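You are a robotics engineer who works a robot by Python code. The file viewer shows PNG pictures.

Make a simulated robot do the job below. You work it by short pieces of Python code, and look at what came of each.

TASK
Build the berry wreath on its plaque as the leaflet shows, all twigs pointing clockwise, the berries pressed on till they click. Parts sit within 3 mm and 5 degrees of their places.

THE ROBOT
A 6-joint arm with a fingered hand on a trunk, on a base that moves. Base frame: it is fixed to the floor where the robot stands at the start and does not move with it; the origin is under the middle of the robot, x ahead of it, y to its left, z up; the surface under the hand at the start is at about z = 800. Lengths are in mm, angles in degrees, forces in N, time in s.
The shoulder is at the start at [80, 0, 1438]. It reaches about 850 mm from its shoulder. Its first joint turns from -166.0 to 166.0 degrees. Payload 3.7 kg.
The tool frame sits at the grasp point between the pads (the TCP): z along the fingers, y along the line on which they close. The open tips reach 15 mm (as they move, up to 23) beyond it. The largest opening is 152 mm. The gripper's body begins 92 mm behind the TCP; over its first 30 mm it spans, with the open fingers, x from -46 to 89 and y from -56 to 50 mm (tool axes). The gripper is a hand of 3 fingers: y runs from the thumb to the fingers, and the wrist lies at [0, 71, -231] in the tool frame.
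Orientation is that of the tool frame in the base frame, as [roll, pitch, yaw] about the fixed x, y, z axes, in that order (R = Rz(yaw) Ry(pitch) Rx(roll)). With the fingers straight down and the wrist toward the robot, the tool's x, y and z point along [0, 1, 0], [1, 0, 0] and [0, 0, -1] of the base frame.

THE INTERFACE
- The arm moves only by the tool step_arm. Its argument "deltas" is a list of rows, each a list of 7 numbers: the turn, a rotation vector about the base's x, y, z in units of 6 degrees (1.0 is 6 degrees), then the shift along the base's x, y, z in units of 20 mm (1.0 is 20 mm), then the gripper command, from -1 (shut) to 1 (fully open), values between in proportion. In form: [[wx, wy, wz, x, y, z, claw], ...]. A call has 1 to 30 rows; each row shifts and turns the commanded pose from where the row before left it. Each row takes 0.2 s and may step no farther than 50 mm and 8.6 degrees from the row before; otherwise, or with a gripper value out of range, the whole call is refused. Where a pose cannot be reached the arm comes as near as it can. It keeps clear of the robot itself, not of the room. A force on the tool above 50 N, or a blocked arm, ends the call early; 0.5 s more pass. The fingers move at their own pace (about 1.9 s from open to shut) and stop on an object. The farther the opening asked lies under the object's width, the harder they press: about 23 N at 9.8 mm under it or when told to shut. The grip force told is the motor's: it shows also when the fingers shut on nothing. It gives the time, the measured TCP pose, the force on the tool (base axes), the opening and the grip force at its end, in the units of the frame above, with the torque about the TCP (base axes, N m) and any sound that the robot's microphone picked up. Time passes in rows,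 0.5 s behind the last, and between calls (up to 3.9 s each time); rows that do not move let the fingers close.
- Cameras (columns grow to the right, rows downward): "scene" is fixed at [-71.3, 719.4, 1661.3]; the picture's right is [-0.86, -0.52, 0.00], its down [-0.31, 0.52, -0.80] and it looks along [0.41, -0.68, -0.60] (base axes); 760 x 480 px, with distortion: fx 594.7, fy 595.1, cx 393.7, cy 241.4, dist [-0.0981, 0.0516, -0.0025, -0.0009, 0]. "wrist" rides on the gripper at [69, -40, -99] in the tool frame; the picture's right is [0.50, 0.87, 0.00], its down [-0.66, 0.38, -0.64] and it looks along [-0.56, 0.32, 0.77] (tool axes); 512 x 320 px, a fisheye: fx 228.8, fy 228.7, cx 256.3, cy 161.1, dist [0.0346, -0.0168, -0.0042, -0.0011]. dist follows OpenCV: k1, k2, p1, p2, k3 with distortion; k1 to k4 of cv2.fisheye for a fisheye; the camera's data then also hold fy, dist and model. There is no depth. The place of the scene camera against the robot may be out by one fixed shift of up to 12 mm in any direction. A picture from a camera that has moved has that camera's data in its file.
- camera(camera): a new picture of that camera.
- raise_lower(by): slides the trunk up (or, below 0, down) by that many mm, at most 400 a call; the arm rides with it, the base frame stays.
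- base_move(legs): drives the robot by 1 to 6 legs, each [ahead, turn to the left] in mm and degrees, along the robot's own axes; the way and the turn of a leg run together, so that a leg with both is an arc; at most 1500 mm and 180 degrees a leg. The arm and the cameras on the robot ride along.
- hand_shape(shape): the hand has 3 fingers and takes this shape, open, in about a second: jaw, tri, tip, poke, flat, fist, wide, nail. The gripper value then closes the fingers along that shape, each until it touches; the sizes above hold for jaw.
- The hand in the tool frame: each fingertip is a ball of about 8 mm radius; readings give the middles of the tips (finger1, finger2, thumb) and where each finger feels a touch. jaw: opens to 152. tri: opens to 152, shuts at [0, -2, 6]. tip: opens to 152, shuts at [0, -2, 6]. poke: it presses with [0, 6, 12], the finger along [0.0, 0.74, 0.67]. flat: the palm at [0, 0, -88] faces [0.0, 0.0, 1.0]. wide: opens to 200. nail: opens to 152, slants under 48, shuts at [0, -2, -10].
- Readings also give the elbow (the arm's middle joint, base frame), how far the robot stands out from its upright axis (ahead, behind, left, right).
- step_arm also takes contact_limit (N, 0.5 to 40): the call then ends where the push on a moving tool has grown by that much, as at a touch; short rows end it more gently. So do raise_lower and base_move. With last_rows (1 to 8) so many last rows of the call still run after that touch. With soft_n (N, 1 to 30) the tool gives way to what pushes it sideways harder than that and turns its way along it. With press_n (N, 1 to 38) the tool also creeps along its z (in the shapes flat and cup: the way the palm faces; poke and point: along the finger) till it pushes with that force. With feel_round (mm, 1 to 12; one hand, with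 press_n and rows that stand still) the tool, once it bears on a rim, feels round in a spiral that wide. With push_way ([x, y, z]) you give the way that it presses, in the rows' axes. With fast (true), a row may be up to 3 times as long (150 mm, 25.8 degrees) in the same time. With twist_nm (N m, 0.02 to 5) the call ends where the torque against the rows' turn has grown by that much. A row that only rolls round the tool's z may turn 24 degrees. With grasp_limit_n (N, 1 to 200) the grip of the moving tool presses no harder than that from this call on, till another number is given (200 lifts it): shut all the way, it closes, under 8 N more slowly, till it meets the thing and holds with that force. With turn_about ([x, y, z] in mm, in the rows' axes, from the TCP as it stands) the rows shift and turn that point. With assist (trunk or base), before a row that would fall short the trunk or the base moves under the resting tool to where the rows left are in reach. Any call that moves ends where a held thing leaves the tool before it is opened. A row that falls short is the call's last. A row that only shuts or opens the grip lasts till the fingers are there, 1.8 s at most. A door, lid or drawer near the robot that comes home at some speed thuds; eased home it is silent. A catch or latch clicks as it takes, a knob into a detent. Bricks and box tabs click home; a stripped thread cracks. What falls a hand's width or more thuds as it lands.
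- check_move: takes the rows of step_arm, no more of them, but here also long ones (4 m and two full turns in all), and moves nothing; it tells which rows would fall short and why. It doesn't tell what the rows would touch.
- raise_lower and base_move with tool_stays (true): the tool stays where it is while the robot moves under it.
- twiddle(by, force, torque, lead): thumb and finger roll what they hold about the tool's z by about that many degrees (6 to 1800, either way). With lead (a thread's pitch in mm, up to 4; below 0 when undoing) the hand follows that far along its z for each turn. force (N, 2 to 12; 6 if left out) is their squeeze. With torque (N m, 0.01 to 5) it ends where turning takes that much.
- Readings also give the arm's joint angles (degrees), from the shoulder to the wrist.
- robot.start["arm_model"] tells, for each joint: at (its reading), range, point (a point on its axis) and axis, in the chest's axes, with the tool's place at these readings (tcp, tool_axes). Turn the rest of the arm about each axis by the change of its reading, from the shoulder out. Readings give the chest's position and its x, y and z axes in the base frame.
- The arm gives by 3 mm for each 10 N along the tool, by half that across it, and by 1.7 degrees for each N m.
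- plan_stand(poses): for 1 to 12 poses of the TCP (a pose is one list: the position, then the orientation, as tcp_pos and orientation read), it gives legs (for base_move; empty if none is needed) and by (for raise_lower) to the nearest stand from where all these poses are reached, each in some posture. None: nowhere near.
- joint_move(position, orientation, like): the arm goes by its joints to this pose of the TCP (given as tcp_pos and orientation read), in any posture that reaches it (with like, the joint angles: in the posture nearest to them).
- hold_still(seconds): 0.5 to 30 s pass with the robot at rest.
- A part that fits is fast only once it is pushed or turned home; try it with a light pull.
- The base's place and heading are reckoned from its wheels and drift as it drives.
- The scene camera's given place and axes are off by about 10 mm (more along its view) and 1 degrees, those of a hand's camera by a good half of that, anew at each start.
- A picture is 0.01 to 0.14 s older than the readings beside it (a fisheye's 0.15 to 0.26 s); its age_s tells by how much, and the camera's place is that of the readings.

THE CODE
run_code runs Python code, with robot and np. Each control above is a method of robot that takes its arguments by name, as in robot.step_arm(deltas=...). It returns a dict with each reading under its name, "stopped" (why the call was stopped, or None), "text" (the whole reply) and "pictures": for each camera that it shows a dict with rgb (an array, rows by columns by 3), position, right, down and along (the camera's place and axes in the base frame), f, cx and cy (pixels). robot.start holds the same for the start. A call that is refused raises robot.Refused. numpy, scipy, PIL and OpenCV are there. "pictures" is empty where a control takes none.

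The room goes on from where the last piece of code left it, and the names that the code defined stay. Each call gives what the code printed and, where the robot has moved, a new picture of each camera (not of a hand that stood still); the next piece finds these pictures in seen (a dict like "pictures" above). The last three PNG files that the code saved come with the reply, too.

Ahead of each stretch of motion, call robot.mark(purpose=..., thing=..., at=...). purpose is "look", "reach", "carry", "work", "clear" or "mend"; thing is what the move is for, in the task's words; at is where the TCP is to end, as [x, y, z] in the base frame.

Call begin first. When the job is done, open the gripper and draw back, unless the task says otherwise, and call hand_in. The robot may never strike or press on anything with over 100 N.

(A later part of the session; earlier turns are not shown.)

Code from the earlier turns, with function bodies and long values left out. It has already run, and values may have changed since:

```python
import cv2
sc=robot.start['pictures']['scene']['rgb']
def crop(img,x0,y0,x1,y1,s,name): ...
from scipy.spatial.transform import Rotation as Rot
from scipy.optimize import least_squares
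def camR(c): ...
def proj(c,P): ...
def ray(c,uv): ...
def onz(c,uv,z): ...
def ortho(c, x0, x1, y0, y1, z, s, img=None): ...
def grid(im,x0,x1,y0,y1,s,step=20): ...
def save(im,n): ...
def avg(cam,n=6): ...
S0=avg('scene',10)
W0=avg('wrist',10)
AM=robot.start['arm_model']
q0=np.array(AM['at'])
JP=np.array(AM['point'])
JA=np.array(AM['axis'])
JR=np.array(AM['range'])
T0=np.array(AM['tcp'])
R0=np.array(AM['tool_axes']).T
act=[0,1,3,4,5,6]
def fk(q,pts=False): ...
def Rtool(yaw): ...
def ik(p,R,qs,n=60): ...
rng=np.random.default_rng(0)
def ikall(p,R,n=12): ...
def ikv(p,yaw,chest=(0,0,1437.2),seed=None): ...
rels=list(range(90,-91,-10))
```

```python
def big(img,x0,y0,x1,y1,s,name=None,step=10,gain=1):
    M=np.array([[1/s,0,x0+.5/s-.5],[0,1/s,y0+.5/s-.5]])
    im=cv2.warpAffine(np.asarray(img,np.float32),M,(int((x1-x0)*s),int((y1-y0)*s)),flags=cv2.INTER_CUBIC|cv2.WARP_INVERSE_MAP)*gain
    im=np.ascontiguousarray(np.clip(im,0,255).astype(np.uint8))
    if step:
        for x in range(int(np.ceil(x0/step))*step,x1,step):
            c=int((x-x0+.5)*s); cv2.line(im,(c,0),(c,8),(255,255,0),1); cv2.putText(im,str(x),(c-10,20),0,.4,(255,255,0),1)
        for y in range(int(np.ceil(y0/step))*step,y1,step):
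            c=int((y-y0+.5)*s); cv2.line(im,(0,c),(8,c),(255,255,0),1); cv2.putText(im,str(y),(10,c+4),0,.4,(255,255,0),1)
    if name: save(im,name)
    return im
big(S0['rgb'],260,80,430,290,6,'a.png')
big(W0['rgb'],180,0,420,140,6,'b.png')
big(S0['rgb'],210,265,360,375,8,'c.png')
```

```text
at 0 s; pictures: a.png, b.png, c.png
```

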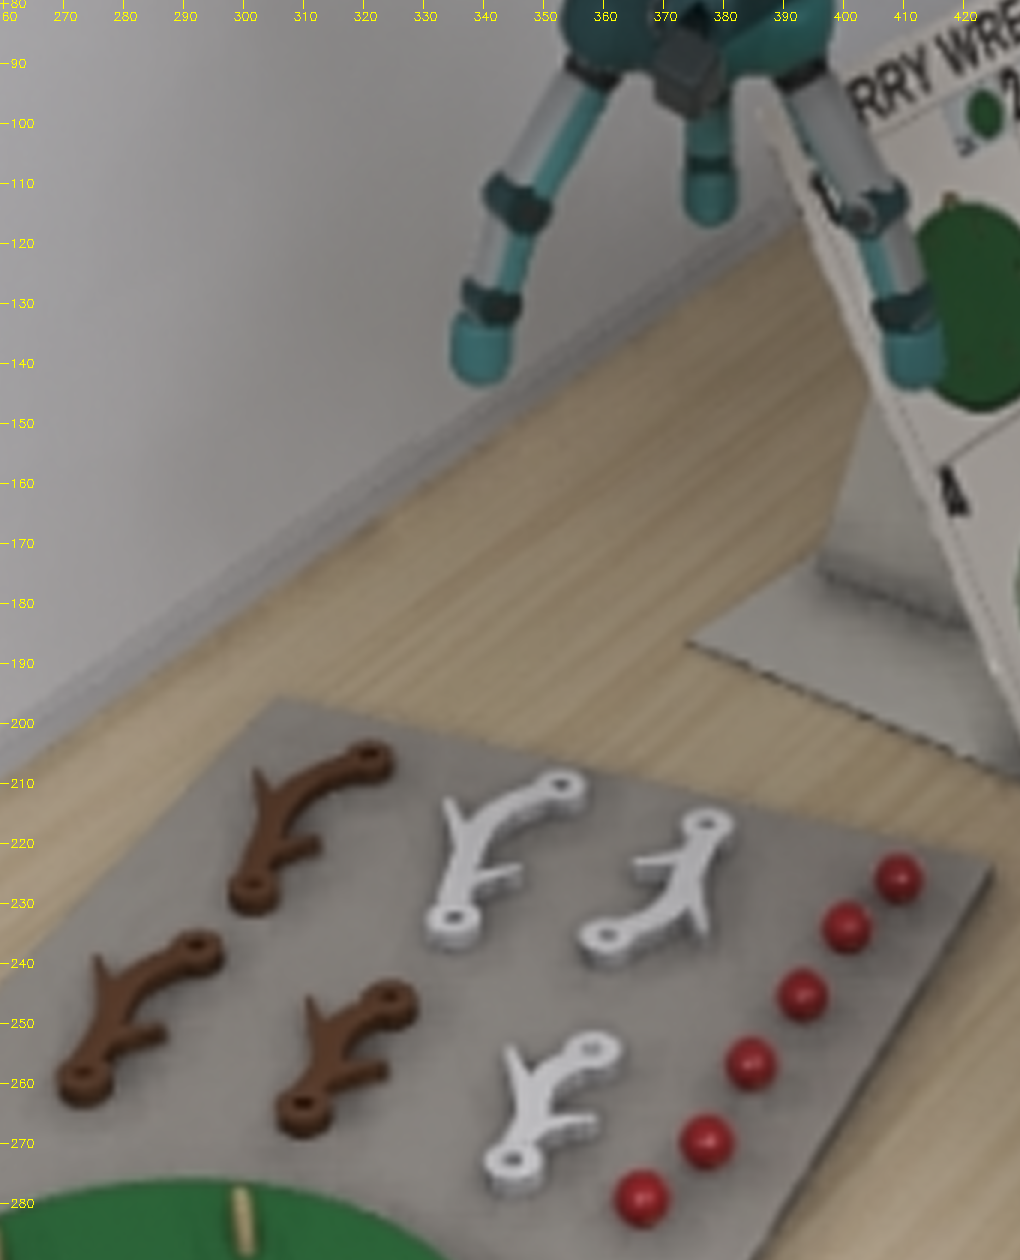

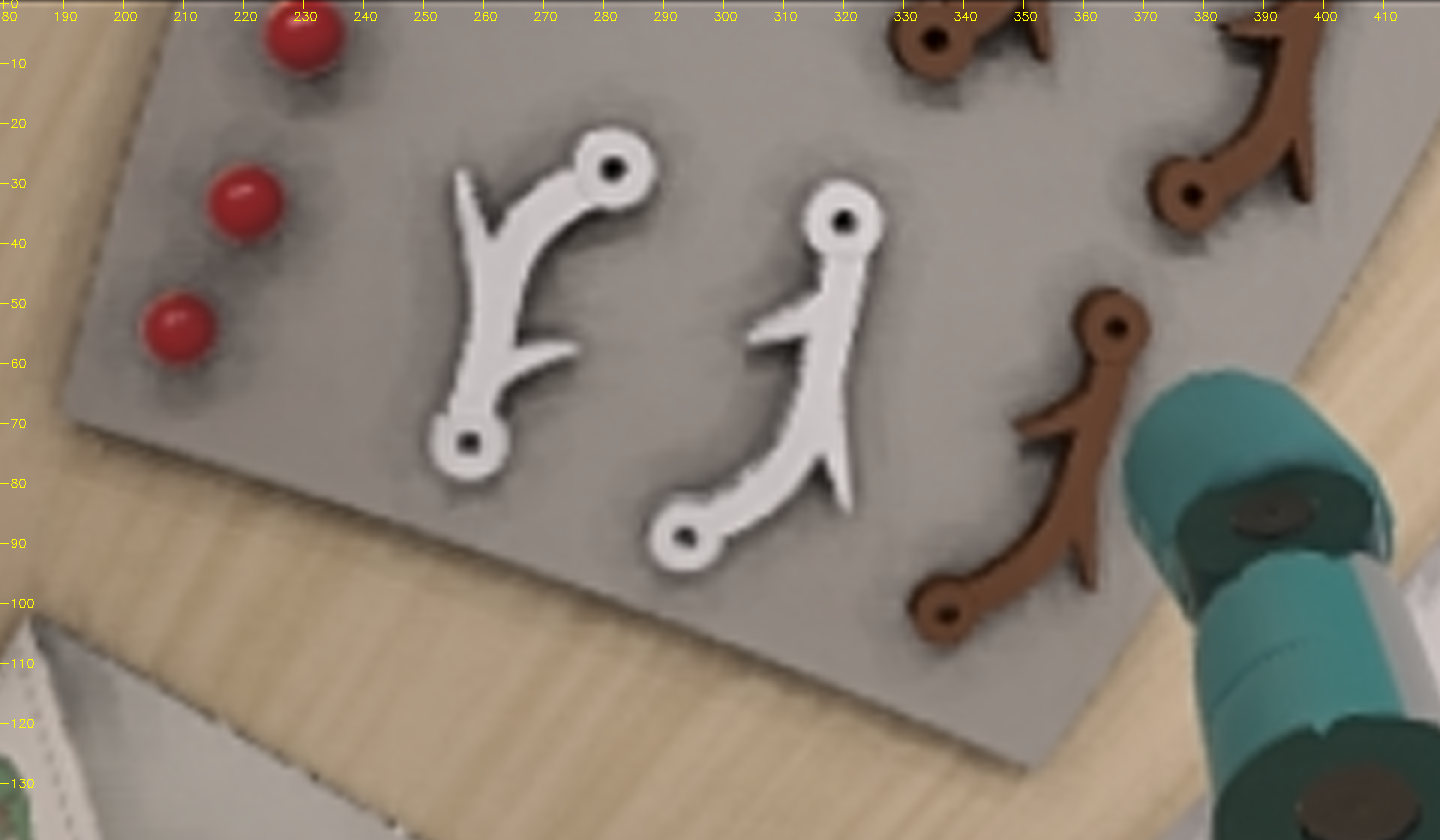

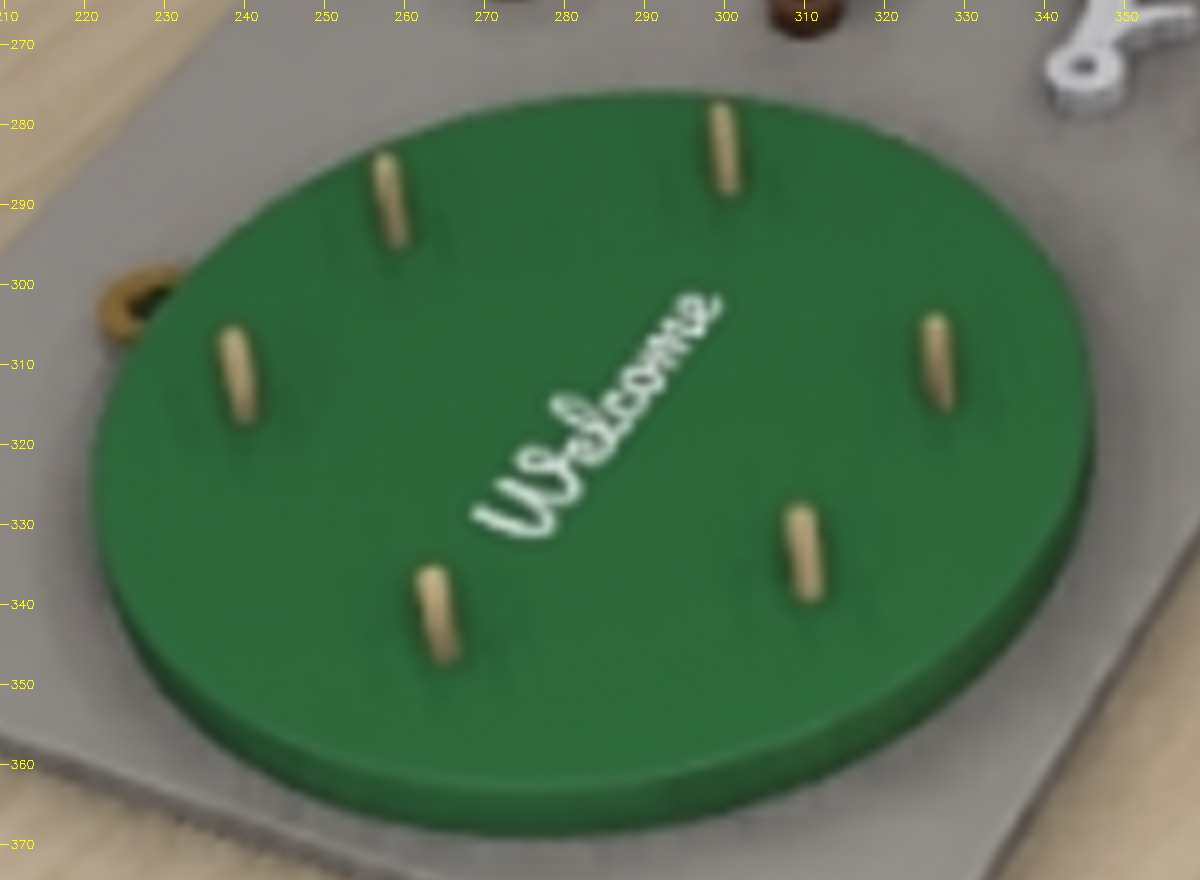

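```python
sobs={'BLt':(301.6,226.8),'BLh':(320.8,205.0),'BMt':(273.4,258.3),'BMh':(292.4,236.8),'BSt':(309.9,263.5),'BSh':(324.5,245.3),
'WLt':(335.1,232.3),'WLh':(352.9,210.2),'WMt':(377.2,216.7),'WMh':(360.6,235.3),'WSt':(344.8,272.7),'WSh':(358.2,254.3),
'b6':(409.2,225.9),'b5':(400.6,234),'b4':(393.1,245.4),'b3':(384.6,256.8),'b2':(377.2,269.7),'b1':(366.4,279.3),
'c1':(425,224.3),'c2':(305.7,195.2),'l1':(373.7,186.7)}
wobs={'BLt':(365.5,54),'BLh':(337.4,101.7),'BMh':(378.2,31.9),'BSh':(335.4,5.8),'WLt':(320,36.2),'WLh':(293.5,89),'WMt':(257.7,73.2),'WMh':(281.6,27.5),
'b6':(209.5,54.2),'b5':(220.4,33.3),'b4':(230.3,5.2),'c1':(190.3,69.5),'c2':(351,127.7),'l1':(110+622/4-.5,598/4-.5)}
def adj(c,d):
    c=dict(c); R=camR(c)@Rot.from_rotvec(np.radians(d[3:])).as_matrix().T
    c['position']=c['position']+d[:3]; c['right'],c['down'],c['along']=R; return c
tp=np.array(robot.start['tcp_pos']); Rt=Rot.from_euler('xyz',robot.start['orientation'],degrees=True).as_matrix()
ft=tp+np.array(robot.start['fingertips'])@Rt.T
fo=np.array([[339.5,139],[377.6,113],[411.8,139.8]])
names=list(wobs)
def res(x):
    s=adj(S0,x[:6]); w=adj(W0,x[6:12]); zt=x[12]
    r=[x[:3]/12,x[3:6]/1,x[6:9]/4,x[9:12]/.5,[(zt-800)/5]]
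    for n in names:
        z=zt+{'B':15,'W':15,'b':14,'c':5,'l':1}[n[0]]
        P=onz(w,wobs[n],z); r.append((proj(s,P)[0]-sobs[n])/.5)
    r.append((proj(s,ft)-fo).ravel()/.7)
    return np.concatenate(r)
sol=least_squares(res,np.r_[np.zeros(12),800]); print(np.round(sol.x,2),np.round(sol.fun[13:],1))
S1=adj(S0,sol.x[:6]); zt=sol.x[12]
est={n:onz(S1,sobs[n],zt+{'B':15,'W':15,'b':14,'c':5,'l':1}[n[0]])[0] for n in sobs}
for n in est: print(n,np.round(est[n],1))
pb={'P1':(240.2,316),'P2':(259.3,294.2),'P3':(300.8,287.8),'P4':(327.3,314.5),'P5':(310.7,338.3),'P6':(265.2,346)}
pt={'P1':(238.6,306.2),'P2':(257.6,284.2),'P3':(299.6,278.2),'P4':(326.3,304.5),'P5':(309.5,328.6),'P6':(263.4,336.2)}
for n in pb:
    est[n]=onz(S1,pb[n],zt+20)[0]; print(n,np.round(est[n],1),np.round(onz(S1,pt[n],zt+48)[0],1))
print('table',np.round(onz(S1,[[310,479],[400,372],[480,270],[562,157],[0,392],[200,255],[390,118]],zt)))
print('floor',np.round(onz(S1,[[510,345],[490,336]],0)))
for uv in ([487,330],[500,262],[533,205]):
    v=ray(S1,uv)[0]; t=(onz(S1,[[510,345]],0)[0,1]-S1['position'][1])/v[1]; print(uv,np.round(S1['position']+t*v))
for z in (200,250,300,350,400): print(z,np.round(onz(S1,[[435,478],[470,458],[510,453],[550,460],[580,478]],z))[:,:2].tolist())
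```

```text
[ 6.8300e+00 -1.7100e+00 -2.3610e+01 -5.2000e-01  7.0000e-01 -3.1000e-01
  4.8000e-01 -3.1600e+00  3.7500e+00 -3.8000e-01  1.0000e-02  6.0000e-02
  8.0344e+02] [-0.2 -0.5 -0.1  0.4 -0.8  0.  -0.1  0.5  0.3  0.1  0.4  0.4  0.3  0.9
  0.4  0.2 -0.5  0.8  0.2  0.8  0.3  0.2 -1.6 -2.1  1.3  0.1 -0.  -1.6
  1.2 -0.7  0.2  0.  -1.3  0.2]
BLt [ 698.1 -160.4  818.4]
BLh [ 715.2 -260.   818.4]
BMt [677.1 -32.3 818.4]
BMh [ 691.6 -117.5  818.4]
BSt [597.7 -60.6 818.4]
BSh [ 609.4 -130.6  818.4]
WLt [ 618.  -184.4  818.4]
WLh [ 634.4 -283.2  818.4]
WMt [ 568.7 -291.1  818.4]
WMh [ 561.  -206.1  818.4]
WSt [515.4 -75.1 818.4]
WSh [ 526.2 -143.5  818.4]
b6 [ 484.4 -300.   817.4]
b5 [ 485.3 -260.9  817.4]
b4 [ 477.7 -213.9  817.4]
b3 [ 472.3 -168.1  817.4]
b2 [ 462.4 -121.3  817.4]
b1 [464.9 -82.3 817.4]
c1 [ 461.3 -337.3  808.4]
c2 [ 785.1 -288.3  808.4]
l1 [ 662.  -422.5  804.4]
P1 [610.5 147.3 823.4] [608.4 148.2 851.4]
P2 [621.   78.6 823.4] [620.2  79.5 851.4]
P3 [561.3  17.9 823.4] [560.   19.8 851.4]
P4 [468.5  53.2 823.4] [468.1  54.6 851.4]
P5 [457.4 121.9 823.4] [456.2 123.8 851.4]
P6 [516.9 182.4 823.4] [515.5 183.9 851.4]
table [[ 291.  348.  803.]
 [ 282.   90.  803.]
 [ 278. -254.  803.]
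 [ 285. -860.  803.]
 [ 857.  510.  803.]
 [ 840.   34.  803.]
 [ 844. -809.  803.]]
floor [[ 327. -843.    0.]
 [ 411. -848.   -0.]]
[487, 330] [ 425. -843.   28.]
[500, 262] [ 417. -843.  363.]
[533, 205] [ 340. -843.  624.]
200 [[266.0, -95.0], [212.0, -198.0], [122.0, -270.0], [18.0, -305.0], [-72.0, -293.0]]
250 [[254.0, -67.0], [202.0, -167.0], [116.0, -235.0], [15.0, -269.0], [-71.0, -258.0]]
300 [[243.0, -38.0], [192.0, -135.0], [109.0, -201.0], [12.0, -234.0], [-71.0, -223.0]]
350 [[231.0, -10.0], [183.0, -103.0], [103.0, -167.0], [9.0, -198.0], [-71.0, -188.0]]
400 [[220.0, 18.0], [173.0, -71.0], [96.0, -132.0], [6.0, -163.0], [-71.0, -152.0]]
at 0 s; pictures: none, as the robot has not moved
```

```python
tw={'BS':('P1','P2'),'BL':('P3','P4'),'BM':('P5','P6'),'WM':('P2','P3'),'WS':('P4','P5'),'WL':('P6','P1')}
def ang(v): return np.degrees(np.arctan2(v[1],v[0]))
def wrap(a): return (a+180)%360-180
def feas(p,yaw,bx,by,zs=(0,60)):
    ok=[]
    for cz in range(1130,1480,10):
        good=True
        for dz in zs:
            q,e=ikv([p[0],p[1],p[2]+dz],yaw,(bx,by,cz))
            if e>.5 or q[3]<12 or q[5]<-113.5 or abs(q[6])>170: good=False;break
        if good: ok.append(cz); qq=q
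    return (ok[0],ok[-1],round(qq[6])) if ok else None
for n,(a,b) in tw.items():
    print(n,'len',np.linalg.norm(est[n+'h']-est[n+'t']).round(1),np.linalg.norm(est[a]-est[b]).round(1),'dir',ang(est[n+'h']-est[n+'t']).round(1),ang(est[b]-est[a]).round(1))
for bx,by in ((60,0),(100,0)):
    print('base',bx,by)
    for n,(a,b) in tw.items():
        t0=ang(est[n+'h']-est[n+'t']); t1=ang(est[b]-est[a])
        p0=(est[n+'h']+est[n+'t'])/2; p1=(est[a]+est[b])/2; p0[2]=823;p1[2]=840
        for o in (0,180):
            print(' ',n,o,'pick',feas(p0,t0+o,bx,by),'place',feas(p1,t1+o,bx,by,(0,35)))
```

```text
BS len 71.0 69.5 dir -80.5 -81.4
BL len 101.1 99.3 dir -80.2 159.2
BM len 86.4 84.9 dir -80.4 45.5
WM len 85.4 85.1 dir 95.2 -134.5
WS len 69.3 69.6 dir -81.0 99.2
WL len 100.2 100.0 dir -80.6 -20.6
base 60 0
  BS 0 pick (1140, 1470, 148) place None
  BS 180 pick None place None
  BL 0 pick (1130, 1320, 141) place (1440, 1470, -59)
  BL 180 pick None place (1270, 1470, 103)
  BM 0 pick (1130, 1420, 154) place (1430, 1470, 62)
  BM 180 pick None place (1280, 1470, -99)
  WM 0 pick None place (1180, 1470, -112)
  WM 180 pick (1130, 1470, 128) place (1410, 1410, 48)
  WS 0 pick (1200, 1470, 144) place None
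  WS 180 pick None place None
  WL 0 pick (1130, 1420, 131) place (1180, 1470, 115)
  WL 180 pick None place None
base 100 0
  BS 0 pick (1170, 1470, 148) place None
  BS 180 pick None place None
  BL 0 pick (1130, 1380, 138) place (1460, 1470, -60)
  BL 180 pick None place (1290, 1470, 103)
  BM 0 pick (1130, 1460, 152) place (1440, 1470, 66)
  BM 180 pick None place (1310, 1470, -97)
  WM 0 pick None place (1220, 1470, -113)
  WM 180 pick (1170, 1470, 127) place (1440, 1460, 46)
  WS 0 pick (1220, 1470, 142) place None
  WS 180 pick None place (1380, 1470, -167)
  WL 0 pick (1130, 1460, 126) place (1200, 1470, 118)
  WL 180 pick None place (1440, 1450, -43)
at 0 s; pictures: none, as the robot has not moved
```

```python
W1=adj(W0,sol.x[6:12])
def twigview(c,t,h,z,s=6,X=(-20,120),Y=(-30,50)):
    t=np.array(t[:2]);h=np.array(h[:2]); u=(h-t)/np.linalg.norm(h-t); v=np.array([-u[1],u[0]])
    xs=X[0]+(np.arange(int((X[1]-X[0])*s))+.5)/s; ys=Y[1]-(np.arange(int((Y[1]-Y[0])*s))+.5)/s
    A,B=np.meshgrid(xs,ys); P=t+A.reshape(-1,1)*u+B.reshape(-1,1)*v
    uv=proj(c,np.c_[P,np.full(len(P),z)]).reshape(A.shape+(2,)).astype(np.float32)
    im=np.ascontiguousarray(np.clip(cv2.remap(np.asarray(c['rgb'],np.float32),uv[...,0],uv[...,1],cv2.INTER_CUBIC),0,255).astype(np.uint8)); ov=im.copy()
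    for x in range(X[0],X[1],10):
        cv2.line(ov,(int((x-X[0])*s),0),(int((x-X[0])*s),im.shape[0]),(0,0,255),1); cv2.putText(im,str(x),(int((x-X[0])*s)+2,12),0,.35,(255,255,0),1)
    for y in range(Y[0],Y[1],10):
        cv2.line(ov,(0,int((Y[1]-y)*s)),(im.shape[1],int((Y[1]-y)*s)),(0,0,255),1); cv2.putText(im,str(y),(2,int((Y[1]-y)*s)-2),0,.35,(255,255,0),1)
    return cv2.addWeighted(im,.8,ov,.2,0)
ims=[twigview(W1,onz(W1,wobs[n+'t'],818.4)[0],onz(W1,wobs[n+'h'],818.4)[0],818.4,5) for n in ('WL','WM','BL')]+[twigview(S1,est[n+'t'],est[n+'h'],818.4,5) for n in ('WS','BS','BM')]
save(np.hstack([np.vstack(ims[:3]),np.vstack(ims[3:])]),'a.png')
```

```text
at 0 s; pictures: a.png
```

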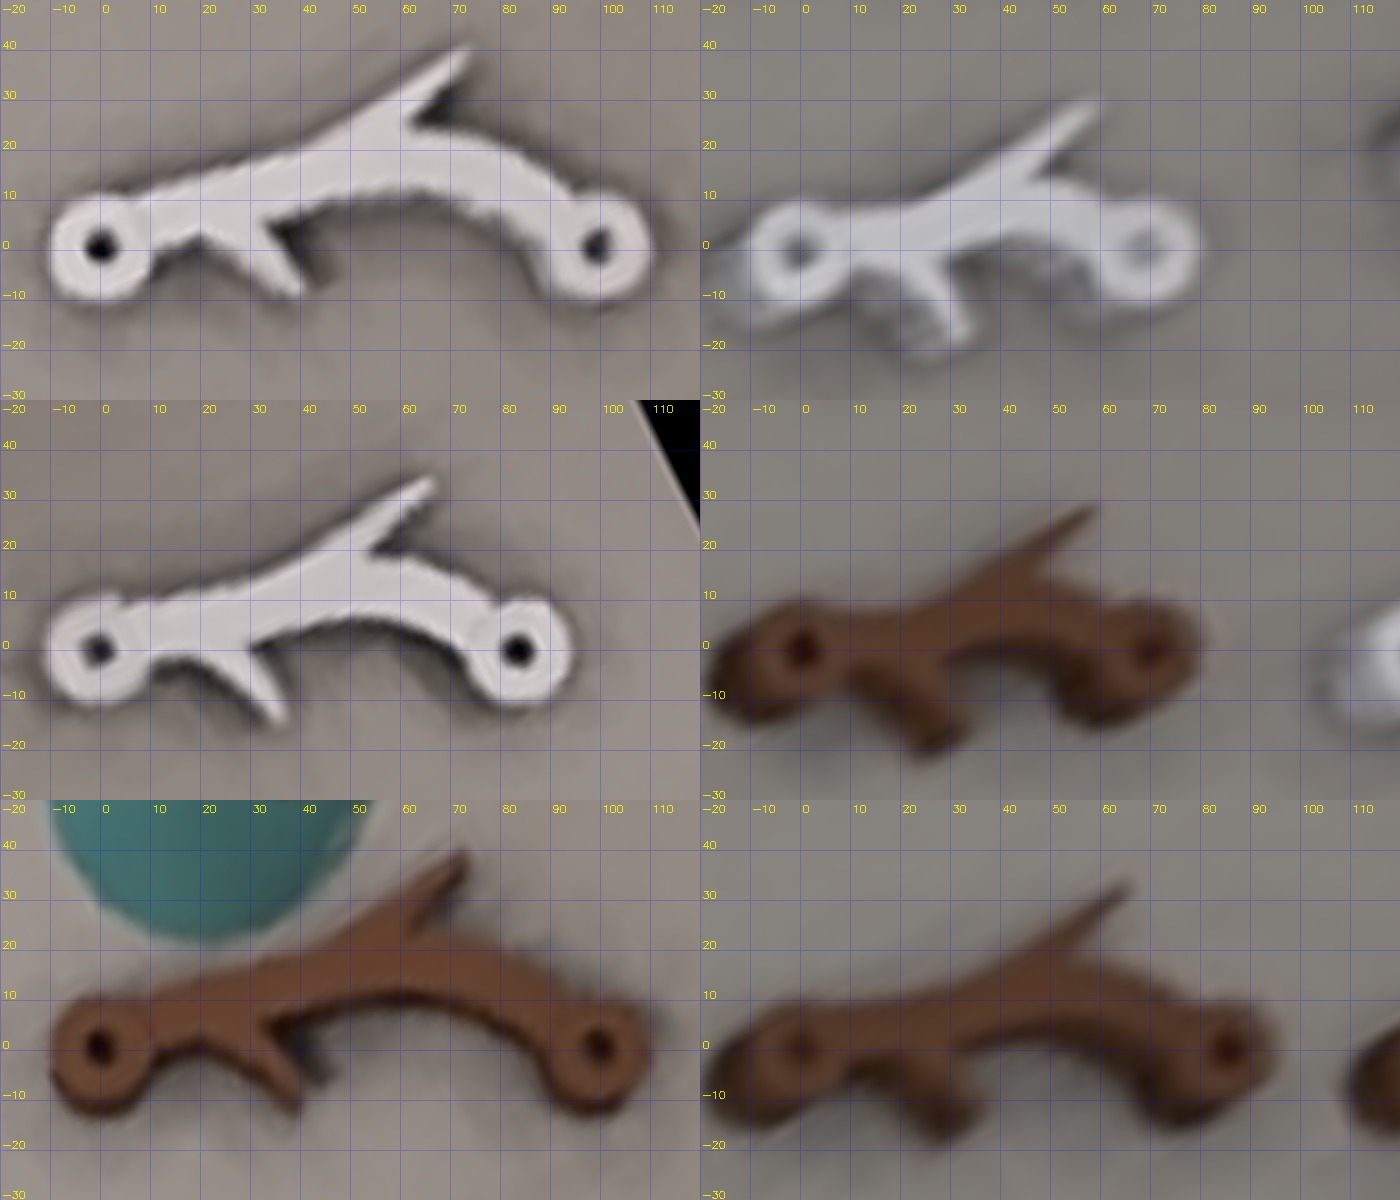

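```python
Wp=JP[5].copy(); Sh=np.array([79.9,0.1,0.1]); El=JP[3].copy()
wt=R0.T@(Wp-T0); a7t=R0.T@(JA[6]/np.linalg.norm(JA[6])); print(wt,a7t)
def pit(v): return np.degrees(np.arctan2(v[2],np.hypot(v[0],v[1])))
L1=np.linalg.norm(El-Sh); L2=np.linalg.norm(Wp-El); p1_0=pit(El-Sh); p2_0=pit(Wp-El); p5_0=pit(JA[4]); print(L1,L2,p1_0,p2_0,p5_0)
def q6map(r,rel,dz):
    # r radial distance of TCP, rel yaw, dz = tcp z - chest z (arrays) -> q4,q6,q7 (approx. analytic)
    r,rel,dz=np.broadcast_arrays(r,rel,dz); y=np.radians(rel)
    X=np.stack([np.cos(y),np.sin(y),0*y],-1); Y=np.stack([np.sin(y),-np.cos(y),0*y],-1); Z=np.array([0,0,-1.])
    w=np.stack([r,0*r,dz],-1)+X*wt[0]+Y*wt[1]+Z*wt[2]; a7=X*a7t[0]+Y*a7t[1]+Z*a7t[2]
    rw=np.hypot(w[...,0],w[...,1]); D=np.hypot(rw,w[...,2]); c=(D**2-L1**2-L2**2)/(2*L1*L2); ok=c<1
    b=np.arccos(np.clip(c,-1,1)); p1=np.arctan2(w[...,2],rw)-np.arctan2(L2*np.sin(b),L1+L2*np.cos(b)); p2=p1+b
    p5=p2+np.radians(p5_0-p2_0); h=w[...,:2]/rw[...,None]
    a5=np.concatenate([h*np.cos(p5)[...,None],np.sin(p5)[...,None]],-1)
    q6=-np.degrees(np.arccos((a5*a7).sum(-1)))
    a6=np.cross(a7,a5); a6/=np.linalg.norm(a6,axis=-1,keepdims=True)
    e2=np.cross(a7,X); q7=np.degrees(np.arctan2((a6*e2).sum(-1),-(a6*X).sum(-1)))
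    return np.where(ok,np.degrees(b),-1),q6,q7,np.degrees(p1)
for rel in (-80,-45,0,30,-135):
    print(rel,np.round(q6map(500.,rel,-430.),1),np.round(ikv([580,0,830],rel,(0,0,1260))[0],1))
```

```text
[ 6.3580000e-02  7.0676780e+01 -2.3051562e+02] [-2.40613253e-05 -6.42755744e-01  7.66072336e-01]
343.04410795114967 264.13682060629105 -7.352410791127446 -18.565924951539944 -10.923153864933955
-80 [ 78.  -78.5 169.5 -57.8] [  1.6  26.3   0.   91.4   7.6 -78.4 169.5]
-45 [ 71.5 -87.7 134.9 -54.2] [  6.3  30.    0.   85.   30.2 -87.7 134.9]
0 [  53.7 -107.8   94.9  -44.6] [   8.    39.5    0.    67.1   41.9 -107.8   94.9]
30 [  38.  -119.8   66.2  -36.8] [   6.6   47.4    0.    51.5   36.5 -115.    66.2]
-135 [  71.6  -87.7 -134.9  -54.2] [  -6.3   30.     0.    85.   -30.1  -87.7 -134.9]
at 0 s; pictures: none, as the robot has not moved
```

```python
gl={'S':(34,13),'M':(36,15),'L':(39,19)}
def loc(t,h,xy):
    u=(h[:2]-t[:2])/np.linalg.norm(h[:2]-t[:2]); return t[:2]+u*xy[0]+np.array([-u[1],u[0]])*xy[1]
CZ=np.arange(1180,1476,5.)
def margin(p,yaw,sh,zs):
    d=p[:2]-sh; r=np.linalg.norm(d); rel=yaw-ang(d); m=np.full(len(CZ),99.)
    for z in zs:
        b,q6,q7,p1=q6map(r,rel,z-CZ)
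        m=np.minimum.reduce([m,(b-10)/3,q6+115,172-np.abs(q7)])
    i=m.argmax(); return m[i],CZ[i],q7[i]
DEL={'th':-158,'f1':-38,'f2':82}
def evalstand(sh,verbose=False,ds=(-6,0,6)):
    tot=[]
    for n,(a,b) in tw.items():
        t0=ang(est[n+'h']-est[n+'t']); t1=ang(est[b]-est[a])
        p0=loc(est[n+'t'],est[n+'h'],gl[n[1]]); p1=loc(est[a],est[b],gl[n[1]])
        best=[]
        for k,d0 in DEL.items():
            c=[]
            for dd in ds:
                A=margin(p0,t0+d0+dd,sh,(822,860)); B=margin(p1,t1+d0+dd,sh,(838,880))
                c.append((min(A[0],B[0]),k,dd,A,B))
            best.append(max(c))
        best.sort(reverse=True); tot.append(best[0][0])
        if verbose:
            for x in best[:2]: print(' ',n,round(x[0],1),x[1],x[2],np.round(x[3]),np.round(x[4]))
    return min(tot)
print('     ',[y for y in range(-200,201,40)])
for sx in (80,110,140,170,200):
    print(sx,[round(evalstand(np.array([sx,sy])),1) for sy in range(-200,201,40)])
for sx in (140,170,190):
    print(sx); evalstand(np.array([sx,0]),True)
```

```text
[-200, -160, -120, -80, -40, 0, 40, 80, 120, 160, 200]
80 [np.float64(-3.7), np.float64(-3.7), np.float64(-3.7), np.float64(-3.7), np.float64(-3.7), np.float64(-3.7), np.float64(-3.7), np.float64(-3.7), np.float64(-3.7), np.float64(-3.7), np.float64(-3.7)]
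110 [np.float64(-3.7), np.float64(-3.7), np.float64(-3.7), np.float64(-3.7), np.float64(-2.9), np.float64(-1.8), np.float64(-1.3), np.float64(-3.7), np.float64(-3.7), np.float64(-3.7), np.float64(-3.7)]
140 [np.float64(4.1), np.float64(1.9), np.float64(-3.7), np.float64(-2.8), np.float64(-1.0), np.float64(-1.6), np.float64(-0.5), np.float64(0.4), np.float64(-1.6), np.float64(-3.7), np.float64(-3.7)]
170 [np.float64(8.9), np.float64(7.6), np.float64(6.2), np.float64(4.2), np.float64(-1.6), np.float64(-3.7), np.float64(-3.7), np.float64(-1.9), np.float64(1.8), np.float64(1.6), np.float64(-3.7)]
200 [np.float64(10.6), np.float64(9.3), np.float64(7.5), np.float64(3.2), np.float64(3.4), np.float64(1.7), np.float64(-3.7), np.float64(-3.0), np.float64(0.3), np.float64(4.1), np.float64(2.0)]
140
  BS 18.8 f1 -6 [  19. 1340. -153.] [  20. 1270. -135.]
  BS 9.3 f2 -6 [   9. 1340.   84.] [  15. 1305.  112.]
  BL -1.6 f1 0 [   5. 1285. -167.] [  -2. 1475.  -27.]
  BL -3.7 th 6 [  -4. 1180.  -58.] [  14. 1455.   79.]
  BM 17.6 f1 -6 [  18. 1195. -154.] [  22. 1410.  110.]
  BM -3.7 th 6 [  -4. 1190.  -46.] [  26. 1365. -136.]
  WM 19.8 f2 6 [  20. 1280. -128.] [  23. 1290.  144.]
  WM -3.7 th 6 [  17. 1295.  117.] [  -4. 1385.   21.]
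  WS 8.4 f2 0 [   9. 1425.   70.] [   8. 1475.  -70.]
  WS 3.7 th 6 [   4. 1435.  -49.] [  24. 1455.  148.]
  WL 1.4 f2 -6 [1.000e+00 1.225e+03 7.600e+01] [   3. 1400.   58.]
  WL 0.4 f1 0 [   0. 1420. -172.] [   4. 1475.  168.]
170
  BS 19.5 f1 -6 [  19. 1370. -152.] [  21. 1305. -133.]
  BS 10.3 f2 -6 [  10. 1375.   81.] [  17. 1335.  111.]
  BL -3.7 th 6 [  -4. 1180.  -59.] [  14. 1475.   77.]
  BL -3.7 f2 6 [  -4. 1180.   63.] [  24. 1425. -147.]
  BM 18.8 f1 -6 [  19. 1250. -153.] [  23. 1420.  110.]
  BM -3.7 th 6 [  -4. 1250.  -46.] [  27. 1380. -132.]
  WM 21.1 f2 6 [  21. 1300. -129.] [  24. 1315.  143.]
  WM -3.7 th 6 [  18. 1325.  114.] [  -4. 1420.   21.]
  WS 9.0 f2 6 [   9. 1455.   61.] [   9. 1475.  -74.]
  WS 5.4 th 6 [   5. 1460.  -49.] [  24. 1470.  148.]
  WL 2.9 f2 -6 [   3. 1290.   72.] [   5. 1430.   58.]
  WL 0.3 th 6 [   0. 1285.  -65.] [   8. 1425.  -69.]
190
  BS 19.7 f1 -6 [  20. 1390. -152.] [  22. 1320. -132.]
  BS 10.9 f2 -6 [  11. 1395.   80.] [  18. 1355.  111.]
  BL -0.1 f2 -6 [  -0. 1180.   79.] [  29. 1370. -139.]
  BL -3.7 th 6 [  -4. 1180.  -59.] [  14. 1475.   78.]
  BM 19.4 f1 -6 [  19. 1280. -152.] [  24. 1425.  111.]
  BM -3.7 th 6 [  -4. 1295.  -46.] [  27. 1390. -129.]
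  WM 22.1 f2 6 [  22. 1315. -129.] [  25. 1330.  143.]
  WM -1.9 th -6 [  21. 1320.  124.] [  -2. 1440.   33.]
  WS 7.5 f2 6 [   9. 1470.   59.] [   7. 1475.  -73.]
  WS 6.6 th 6 [   7. 1475.  -49.] [  23. 1475.  149.]
  WL 3.8 f2 -6 [   4. 1320.   70.] [   5. 1445.   58.]
  WL 1.8 th 6 [   2. 1320.  -64.] [   8. 1440.  -67.]
at 0 s; pictures: none, as the robot has not moved
```

```python
print('leg feet',np.round(onz(S1,[[543,383],[528,452],[520,466]],0)))
for z in (450,500,550,600,650): 
    P=onz(S1,[[566,325],[600,299],[600,373],[625,376],[630,306]],z); 
    print(z,np.round(P[:,:2]).tolist(), np.round(onz(W1,[[58,50],[80,86],[85,17],[104,45]],z)[:,:2]).tolist())
big(S0['rgb'],480,280,660,480,5,'a.png',gain=1.3)
big(W0['rgb'],20,0,160,140,7,'b.png')
for s in ((190,-50),(186,-106),(175,-105),(200,-90),(180,-140)):
    print(s); evalstand(np.array(s),True,ds=(-4,0,4))
```

```text
leg feet [[ 156. -733.    0.]
 [ 100. -440.    0.]
 [ 104. -379.    0.]]
450 [[111.0, -570.0], [56.0, -731.0], [-24.0, -443.0], [-85.0, -467.0], [-31.0, -747.0]] [[-139.0, -620.0], [8.0, -737.0], [-27.0, -455.0], [89.0, -531.0]]
500 [[103.0, -516.0], [51.0, -670.0], [-26.0, -394.0], [-84.0, -417.0], [-33.0, -686.0]] [[-95.0, -591.0], [42.0, -700.0], [10.0, -436.0], [117.0, -507.0]]
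550 [[96.0, -461.0], [46.0, -609.0], [-27.0, -345.0], [-83.0, -367.0], [-34.0, -624.0]] [[-51.0, -561.0], [76.0, -662.0], [46.0, -418.0], [146.0, -484.0]]
600 [[88.0, -407.0], [41.0, -548.0], [-29.0, -297.0], [-82.0, -317.0], [-36.0, -562.0]] [[-7.0, -531.0], [110.0, -624.0], [82.0, -400.0], [174.0, -460.0]]
650 [[81.0, -353.0], [35.0, -487.0], [-31.0, -248.0], [-81.0, -267.0], [-37.0, -501.0]] [[37.0, -501.0], [144.0, -586.0], [119.0, -381.0], [203.0, -436.0]]
(190, -50)
  BS 20.3 f1 0 [  20. 1390. -151.] [  21. 1310. -132.]
  BS 12.6 f2 -4 [  13. 1395.   84.] [  18. 1335.  115.]
  BL 3.4 f2 -4 [   3. 1220.   82.] [  27. 1380. -132.]
  BL -3.7 th 4 [  -4. 1180.  -55.] [  18. 1465.   87.]
  BM 21.0 f1 -4 [  21. 1250. -151.] [  24. 1400.  118.]
  BM -3.7 th 4 [  -4. 1300.  -38.] [  25. 1395. -121.]
  WM 21.6 f2 4 [  22. 1345. -120.] [  23. 1360.  148.]
  WM -1.9 th -4 [  23. 1335.  127.] [  -2. 1430.   38.]
  WS 2.7 f2 4 [  12. 1470.   68.] [   3. 1475.  -64.]
  WS 2.3 th 4 [   2. 1475.  -40.] [   5. 1475.  167.]
  WL 5.6 f2 -4 [   6. 1350.   72.] [   6. 1420.   63.]
  WL 0.7 th 4 [ 1.000e+00  1.345e+03 -5.700e+01] [   5. 1420.  -61.]
(186, -106)
  BS 19.5 f1 4 [  22. 1360. -150.] [  20. 1285. -131.]
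  BS 14.4 f2 -4 [  14. 1385.   92.] [  18. 1295.  123.]
  BL 5.7 f2 -4 [   6. 1240.   88.] [  25. 1390. -123.]
  BL -3.7 th 4 [  -4. 1205.  -46.] [  20. 1435.   99.]
  BM 21.4 f1 0 [  21. 1220. -151.] [  23. 1375.  123.]
  BM -3.7 th 4 [  -4. 1285.  -30.] [  22. 1390. -116.]
  WM 19.2 f2 4 [  21. 1375. -111.] [  19. 1400.  153.]
  WM -0.9 th -4 [  25. 1335.  133.] [-1.00e+00  1.41e+03  4.60e+01]
  WS 5.1 f1 -4 [  28. 1350. -144.] [   5. 1475.   64.]
  WS 1.1 f2 4 [  15. 1455.   77.] [ 1.000e+00  1.475e+03 -5.700e+01]
  WL 9.1 f1 -4 [  16. 1395. -156.] [   9. 1475. -163.]
  WL 5.4 f2 -4 [   9. 1360.   78.] [   5. 1380.   70.]
(175, -105)
  BS 19.3 f1 4 [  22. 1350. -150.] [  19. 1270. -133.]
  BS 14.0 f2 -4 [  14. 1375.   92.] [  17. 1285.  123.]
  BL 5.2 f2 -4 [   5. 1215.   88.] [  25. 1385. -125.]
  BL -3.7 th 4 [  -4. 1180.  -48.] [  19. 1430.   99.]
  BM 20.8 f1 0 [  21. 1210. -151.] [  23. 1375.  122.]
  BM -3.7 th 4 [  -4. 1250.  -31.] [  22. 1380. -118.]
  WM 19.2 f2 4 [  20. 1370. -111.] [  19. 1390.  153.]
  WM -1.8 th -4 [  25. 1330.  134.] [  -2. 1400.   45.]
  WS 5.1 f1 -4 [  28. 1350. -144.] [   5. 1475.   63.]
  WS 2.2 f2 4 [  14. 1450.   78.] [   2. 1475.  -58.]
  WL 7.9 f1 -4 [  16. 1385. -156.] [   8. 1475. -164.]
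  WL 4.7 f2 -4 [   8. 1345.   79.] [   5. 1370.   70.]
(200, -90)
  BS 20.6 f1 4 [  22. 1385. -150.] [  21. 1305. -131.]
  BS 14.3 f2 -4 [  14. 1400.   89.] [  19. 1320.  121.]
  BL 6.0 f2 -4 [   6. 1265.   84.] [  26. 1395. -124.]
  BL -3.7 th 4 [  -4. 1245.  -49.] [  20. 1450.   95.]
  BM 22.0 f1 -4 [  22. 1240. -148.] [  25. 1380.  126.]
  BM -3.7 th 4 [  -4. 1315.  -33.] [  23. 1400. -115.]
  WM 20.6 f2 4 [  22. 1375. -113.] [  21. 1400.  151.]
  WM 0.5 th -4 [  25. 1345.  130.] [   0. 1435.   43.]
  WS 3.3 f1 -4 [  27. 1375. -144.] [   3. 1475.   64.]
  WS 0.0 f2 4 [  14. 1470.   73.] [   0. 1475.  -58.]
  WL 7.9 f1 -4 [  15. 1420. -157.] [   8. 1475. -164.]
  WL 6.3 f2 -4 [   8. 1375.   75.] [   6. 1405.   68.]
(180, -140)
  BS 18.0 f1 4 [  24. 1320. -148.] [  18. 1260. -130.]
  BS 15.3 f2 -4 [  15. 1370.   97.] [  18. 1265.  127.]
  BL 6.9 f2 -4 [   7. 1240.   91.] [  23. 1390. -119.]
  BL -3.7 th 4 [  -4. 1200.  -43.] [  20. 1415.  105.]
  BM 20.9 f1 4 [  21. 1210. -151.] [  22. 1360.  123.]
  BM -3.7 th 4 [  -4. 1255.  -27.] [  20. 1375. -115.]
  WM 16.3 f2 4 [  20. 1390. -105.] [  16. 1420.  156.]
  WM -0.4 th -4 [  26. 1330.  139.] [  -0. 1390.   50.]
  WS 8.9 f1 -4 [  28. 1345. -139.] [   9. 1475.   67.]
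  WS 1.8 f2 4 [  16. 1445.   83.] [   2. 1475.  -53.]
  WL 10.9 f1 -4 [  19. 1360. -153.] [  11. 1430. -161.]
  WL 5.1 f2 -4 [  10. 1360.   82.] [   5. 1340.   75.]
at 0 s; pictures: a.png, b.png
```

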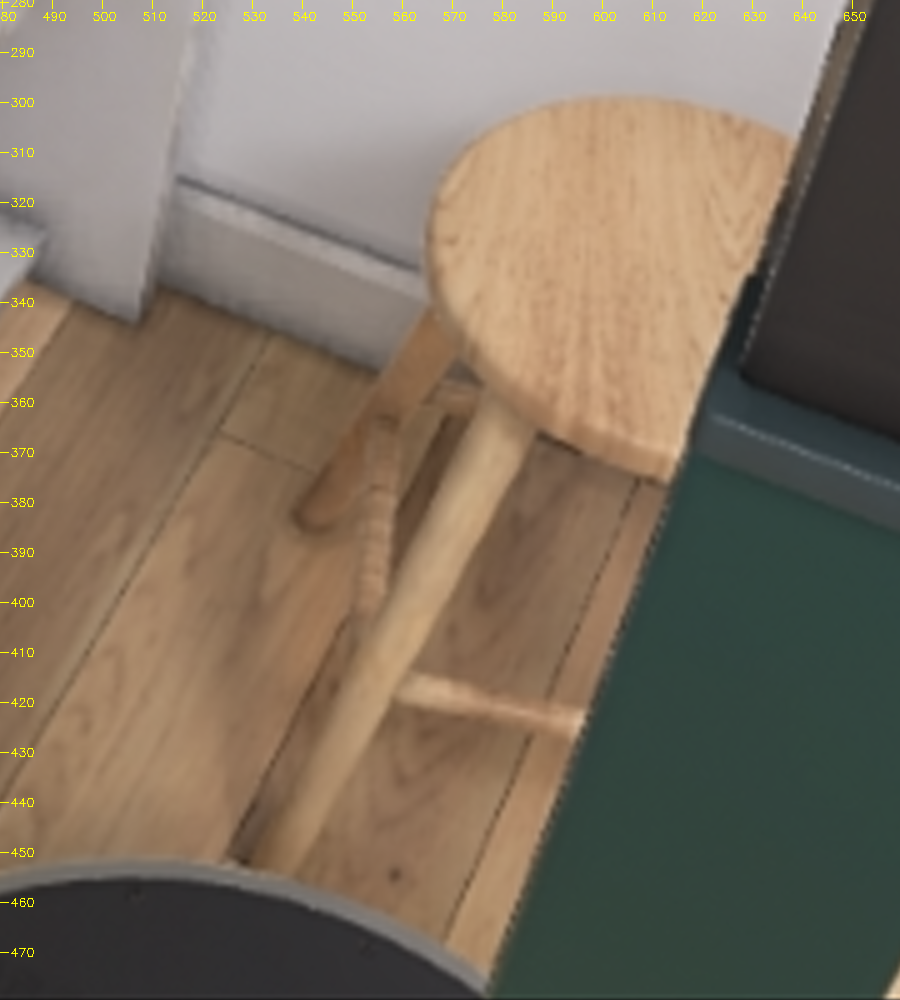

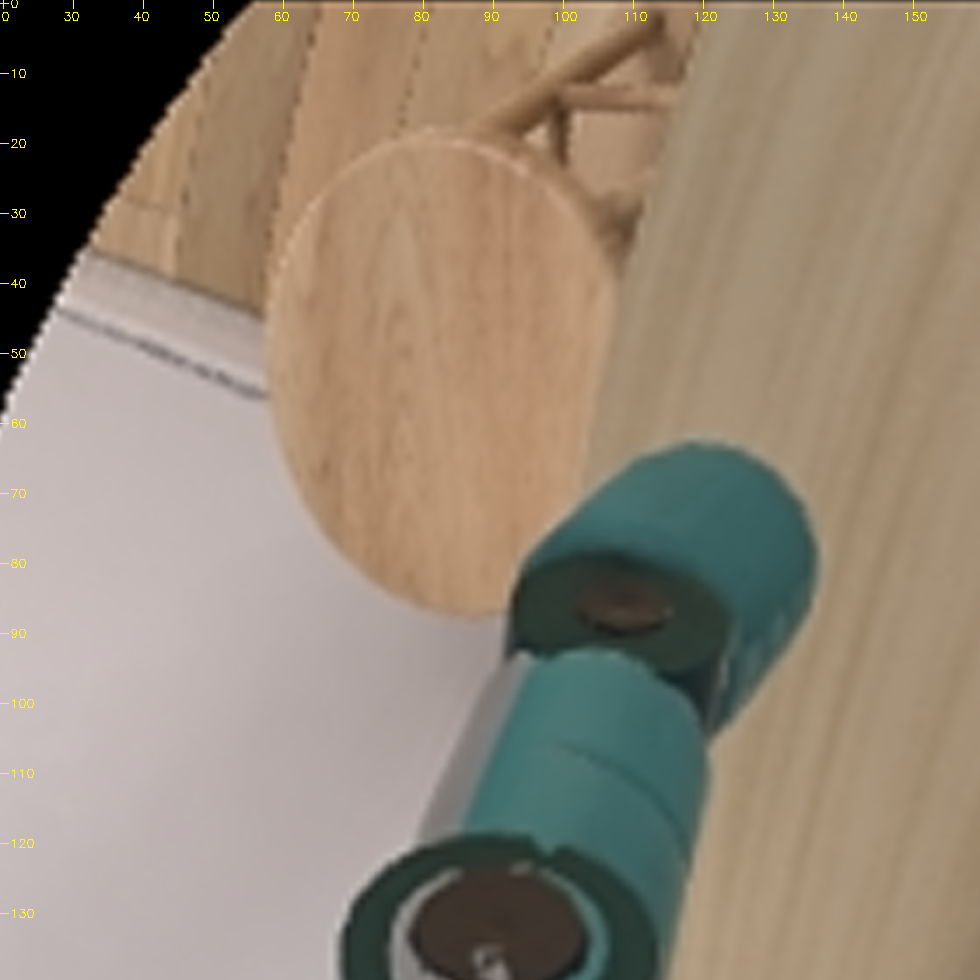

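```python
LOG=[]; VIEWS=[]
def Rof(r): return Rot.from_euler('xyz',r['orientation'],degrees=True).as_matrix()
cur=dict(robot.start)
def show(r):
    keys=['time_s','tcp_pos','orientation','wrist_force','moment','grip_width','grasp_force','fingertips','joint angles','chest position']
    print(' | '.join('%s %s'%(k,r.get(k)) for k in keys if k in r),'| stopped',r['stopped'])
    extra=[k for k in r if k not in keys+['stopped','text','pictures','shape','elbow','trunk travel left (down, up)','robot x, y, heading','stands out','chest axes','arm_model']]
    for k in extra: print('   ',k,r[k])
def upd(r,pr=True):
    global cur
    cur=r; LOG.append({k:v for k,v in r.items() if k!='pictures'})
    if pr: show(r)
    return r
def snap(tag,n=4):
    L=[robot.camera(camera='wrist') for i in range(n)]
    c=dict(L[-1]['pictures']['wrist']); c['rgb']=np.mean([l['pictures']['wrist']['rgb'].astype(np.float32) for l in L],0).astype(np.float32)
    c['tag']=tag; c['tcp']=np.array(cur['tcp_pos']); c['Rt']=Rof(cur); c['tips']=np.array(cur['fingertips'])
    VIEWS.append(c); return c
c=dict(W0); c['tag']='start'; c['tcp']=tp; c['Rt']=Rt; c['tips']=np.array(robot.start['fingertips']); VIEWS.append(c)
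robot.mark(purpose='reach',thing='short brown twig',at=[616,-92,822])
r=upd(robot.base_move(legs=[[115,0]]))
print(r['text'])
r=upd(robot.raise_lower(by=-45))
c=snap('v1'); print(robot.camera(camera='wrist')['text'])
```

```text
time_s 1.8 | tcp_pos [657.5, -251.3, 1079.8] | orientation [-180.0, 0.0, 90.0] | wrist_force [0.0, 0.1, 0.0] | moment [-0.02, 0.01, -0.01] | grip_width 152.0 | grasp_force 0.1 | fingertips [[72.8, 41.7, 6.2], [-73.1, 42.2, 6.2], [-0.6, -83.6, 6.5]] | joint angles [25.1, 76.8, 0.0, 2.3, -17.5, -115.2, -27.4] | chest position [113.0, -0.2, 1438.2] | stopped None
time_s: 1.8
tcp_pos: [657.5, -251.3, 1079.8]
orientation: [-180.0, 0.0, 90.0]
wrist_force: [0.0, 0.1, 0.0]
moment: [-0.02, 0.01, -0.01]
grip_width: 152.0
grasp_force: 0.1
shape: jaw
fingertips: [[72.8, 41.7, 6.2], [-73.1, 42.2, 6.2], [-0.6, -83.6, 6.5]]
joint angles: [25.1, 76.8, 0.0, 2.3, -17.5, -115.2, -27.4]
elbow: [500.5, -143.8, 1394.6]
trunk travel left (down, up): [-798.0, 42.0]
robot x, y, heading: [112.4, -3.5, 0.1]
stands out: [676.0, 268.0, 304.0, 336.0]
chest position: [113.0, -0.2, 1438.2]
chest axes: [[1.0, -0.0006, -0.0001], [0.0006, 1.0, 0.0002], [0.0001, -0.0002, 1.0]]
time_s 3.0 | tcp_pos [658.4, -251.0, 1034.8] | orientation [-180.0, 0.0, 90.0] | wrist_force [0.7, 0.1, -0.7] | moment [-0.02, 0.02, -0.03] | grip_width 152.0 | grasp_force 0.0 | fingertips [[72.8, 41.7, 6.2], [-73.1, 42.2, 6.2], [-0.6, -83.6, 6.5]] | joint angles [25.1, 76.8, 0.0, 2.2, -17.5, -115.1, -27.4] | chest position [113.2, 1.2, 1392.7] | stopped None
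taken
at 3 s; pictures: scene, wrist
```

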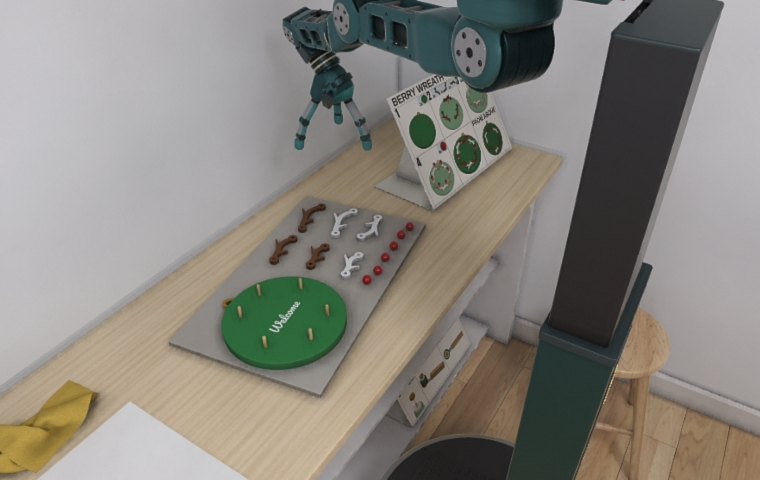

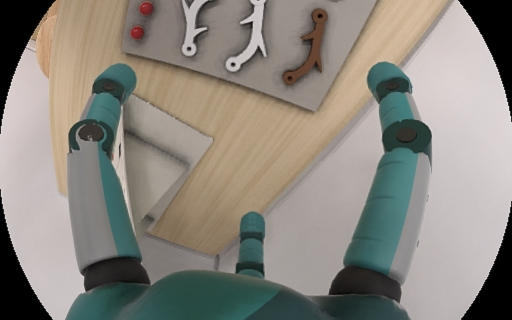

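```python
CH=np.array([113.2,0.3,0.])
def chest(): return np.array([CH[0],CH[1],cur['chest position'][2]])
CMD={'p':np.array(cur['tcp_pos']),'R':Rof(cur),'g':1.0}
def gcmd(w): return float(np.clip(w/76.-1,-1,1))
def rows_from(poses,gs,p=None,R=None):
    p=CMD['p'] if p is None else p; R=CMD['R'] if R is None else R; rows=[]
    for (P,Q),g in zip(poses,gs):
        rows.append(list(np.degrees(Rot.from_matrix(Q@R.T).as_rotvec())/6)+list((P-p)/20)+[g]); p,R=P,Q
    return [[float(x) for x in r] for r in rows]
def resample(dense,vmax=45,wmax=8.0,ease=True):
    # dense: list of (p,R); returns poses per row with eased ends
    d=[0]
    for (a,A),(b,B) in zip(dense[:-1],dense[1:]):
        d.append(d[-1]+max(np.linalg.norm(b-a)/vmax,np.degrees(Rot.from_matrix(B@A.T).magnitude())/wmax)+1e-9)
    d=np.array(d); L=d[-1]
    if ease and L>1.2:
        n=int(np.ceil(L+1)); w=np.ones(n); w[0]=.55; w[-1]=.45
    else: w=np.ones(max(1,int(np.ceil(L))))
    s=np.cumsum(w)/w.sum()*L; out=[]
    for x in s:
        i=min(np.searchsorted(d,x)-1,len(d)-2); i=max(i,0); f=np.clip((x-d[i])/(d[i+1]-d[i]),0,1)
        (a,A),(b,B)=dense[i],dense[i+1]
        out.append((a+(b-a)*f,Rot.from_rotvec(Rot.from_matrix(B@A.T).as_rotvec()*f).as_matrix()@A))
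    return out
def line(a,A,b,B,n=40):
    rv=Rot.from_matrix(B@A.T).as_rotvec()
    return [(a+(b-a)*f,Rot.from_rotvec(rv*f).as_matrix()@A) for f in np.linspace(0,1,n)]
def jline(qa,qb,a,A,b,B,n=60):
    ch=chest(); out=[]
    pa,Ra=fk(qa); pb,Rb=fk(qb); ea=a-pa-ch; eb=b-pb-ch
    ra=Rot.from_matrix(A@Ra.T).as_rotvec(); rb=Rot.from_matrix(B@Rb.T).as_rotvec()
    for f in np.linspace(0,1,n):
        p,R=fk(qa+(qb-qa)*f); out.append((p+ch+ea*(1-f)+eb*f,Rot.from_rotvec(ra*(1-f)+rb*f).as_matrix()@R))
    return out
def eul(R): return np.round(Rot.from_matrix(R).as_euler('xyz',degrees=True),1)
def trace(poses,q=None):
    q=np.array(cur['joint angles']) if q is None else q
    for P,Q in poses:
        q,e=ik(P-chest(),Q,q); print(np.round(P),eul(Q),np.round(q),round(e,1))
    return q
tgt=np.array([612,-95,905.]); qb,e=ikv(tgt,0,chest()); print(qb,e)
qa=np.array(cur['joint angles'])
ps=resample(jline(qa,qb,CMD['p'],CMD['R'],tgt,Rtool(0)))
trace(ps)
print(robot.check_move(deltas=rows_from(ps,[1]*len(ps)))['text'])
ps2=resample(line(CMD['p'],CMD['R'],tgt,Rtool(0)))
print(robot.check_move(deltas=rows_from(ps2,[1]*len(ps2)))['text'])
```

```text
[  21.61534401   27.39801704    0.           76.67472585   41.08199175
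 -114.58896393   82.58373624] 0.034218688750285574
[ 666. -250. 1025.] [178.1   1.1  86.2] [  25.   73.    0.    9.  -15. -115.  -24.] 12.3
[ 679. -247. 1008.] [174.7   2.4  79. ] [  25.   70.    0.   13.  -11. -115.  -15.] 7.4
[ 688. -242.  993.] [171.7   3.   71.5] [  24.   69.    0.   13.   -6. -113.   -6.] 0.5
[ 694. -237.  978.] [169.1   2.8  63.9] [  24.   65.    0.   20.   -2. -114.    2.] 0.0
[ 697. -229.  965.] [167.3   2.1  56.1] [  24.   60.    0.   27.    3. -114.   11.] 0.0
[ 697. -220.  952.] [166.2   1.   48.3] [  24.   56.    0.   34.    8. -115.   20.] 0.0
[ 693. -208.  940.] [166.   -0.3  40.5] [  23.   52.    0.   40.   13. -115.   29.] 0.0
[ 685. -193.  930.] [166.8  -1.5  32.6] [  23.   47.    0.   47.   18. -115.   38.] 0.0
[ 675. -176.  921.] [168.5  -2.5  24.9] [  23.   43.    0.   53.   23. -115.   48.] 0.0
[ 661. -156.  913.] [171.   -2.8  17.2] [  22.   39.    0.   60.   28. -115.   58.] 0.0
[ 643. -133.  908.] [174.3  -2.4   9.9] [  22.   34.    0.   67.   33. -115.   68.] 0.0
[ 623. -107.  905.] [178.2  -1.    2.9] [  22.   30.    0.   73.   39. -115.   78.] 0.0
[612. -95. 905.] [180.   0.   0.] [  22.   27.    0.   77.   41. -115.   83.] 0.0
every row is in reach
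fingertips at the last pose, as now bent (base frame): [[685.0, -137.0, 898.0], [539.0, -137.0, 898.0], [612.0, -11.0, 898.0]]
would fall short: row 1, 2, 3, 4, 5, 6, 7, 8, 9, 10, 11, 12 (row 1: joint 3, 5 at its end (1 is at the shoulder); short by 6.0 mm and 2.0 degrees; another posture of the arm reaches the last pose; with assist the robot looks for a place from which the rows are in reach)
fingertips at the last pose, as now bent (base frame): [[684.0, -137.0, 899.0], [538.0, -136.0, 899.0], [611.0, -11.0, 899.0]]
at 3 s; pictures: scene, wrist
```

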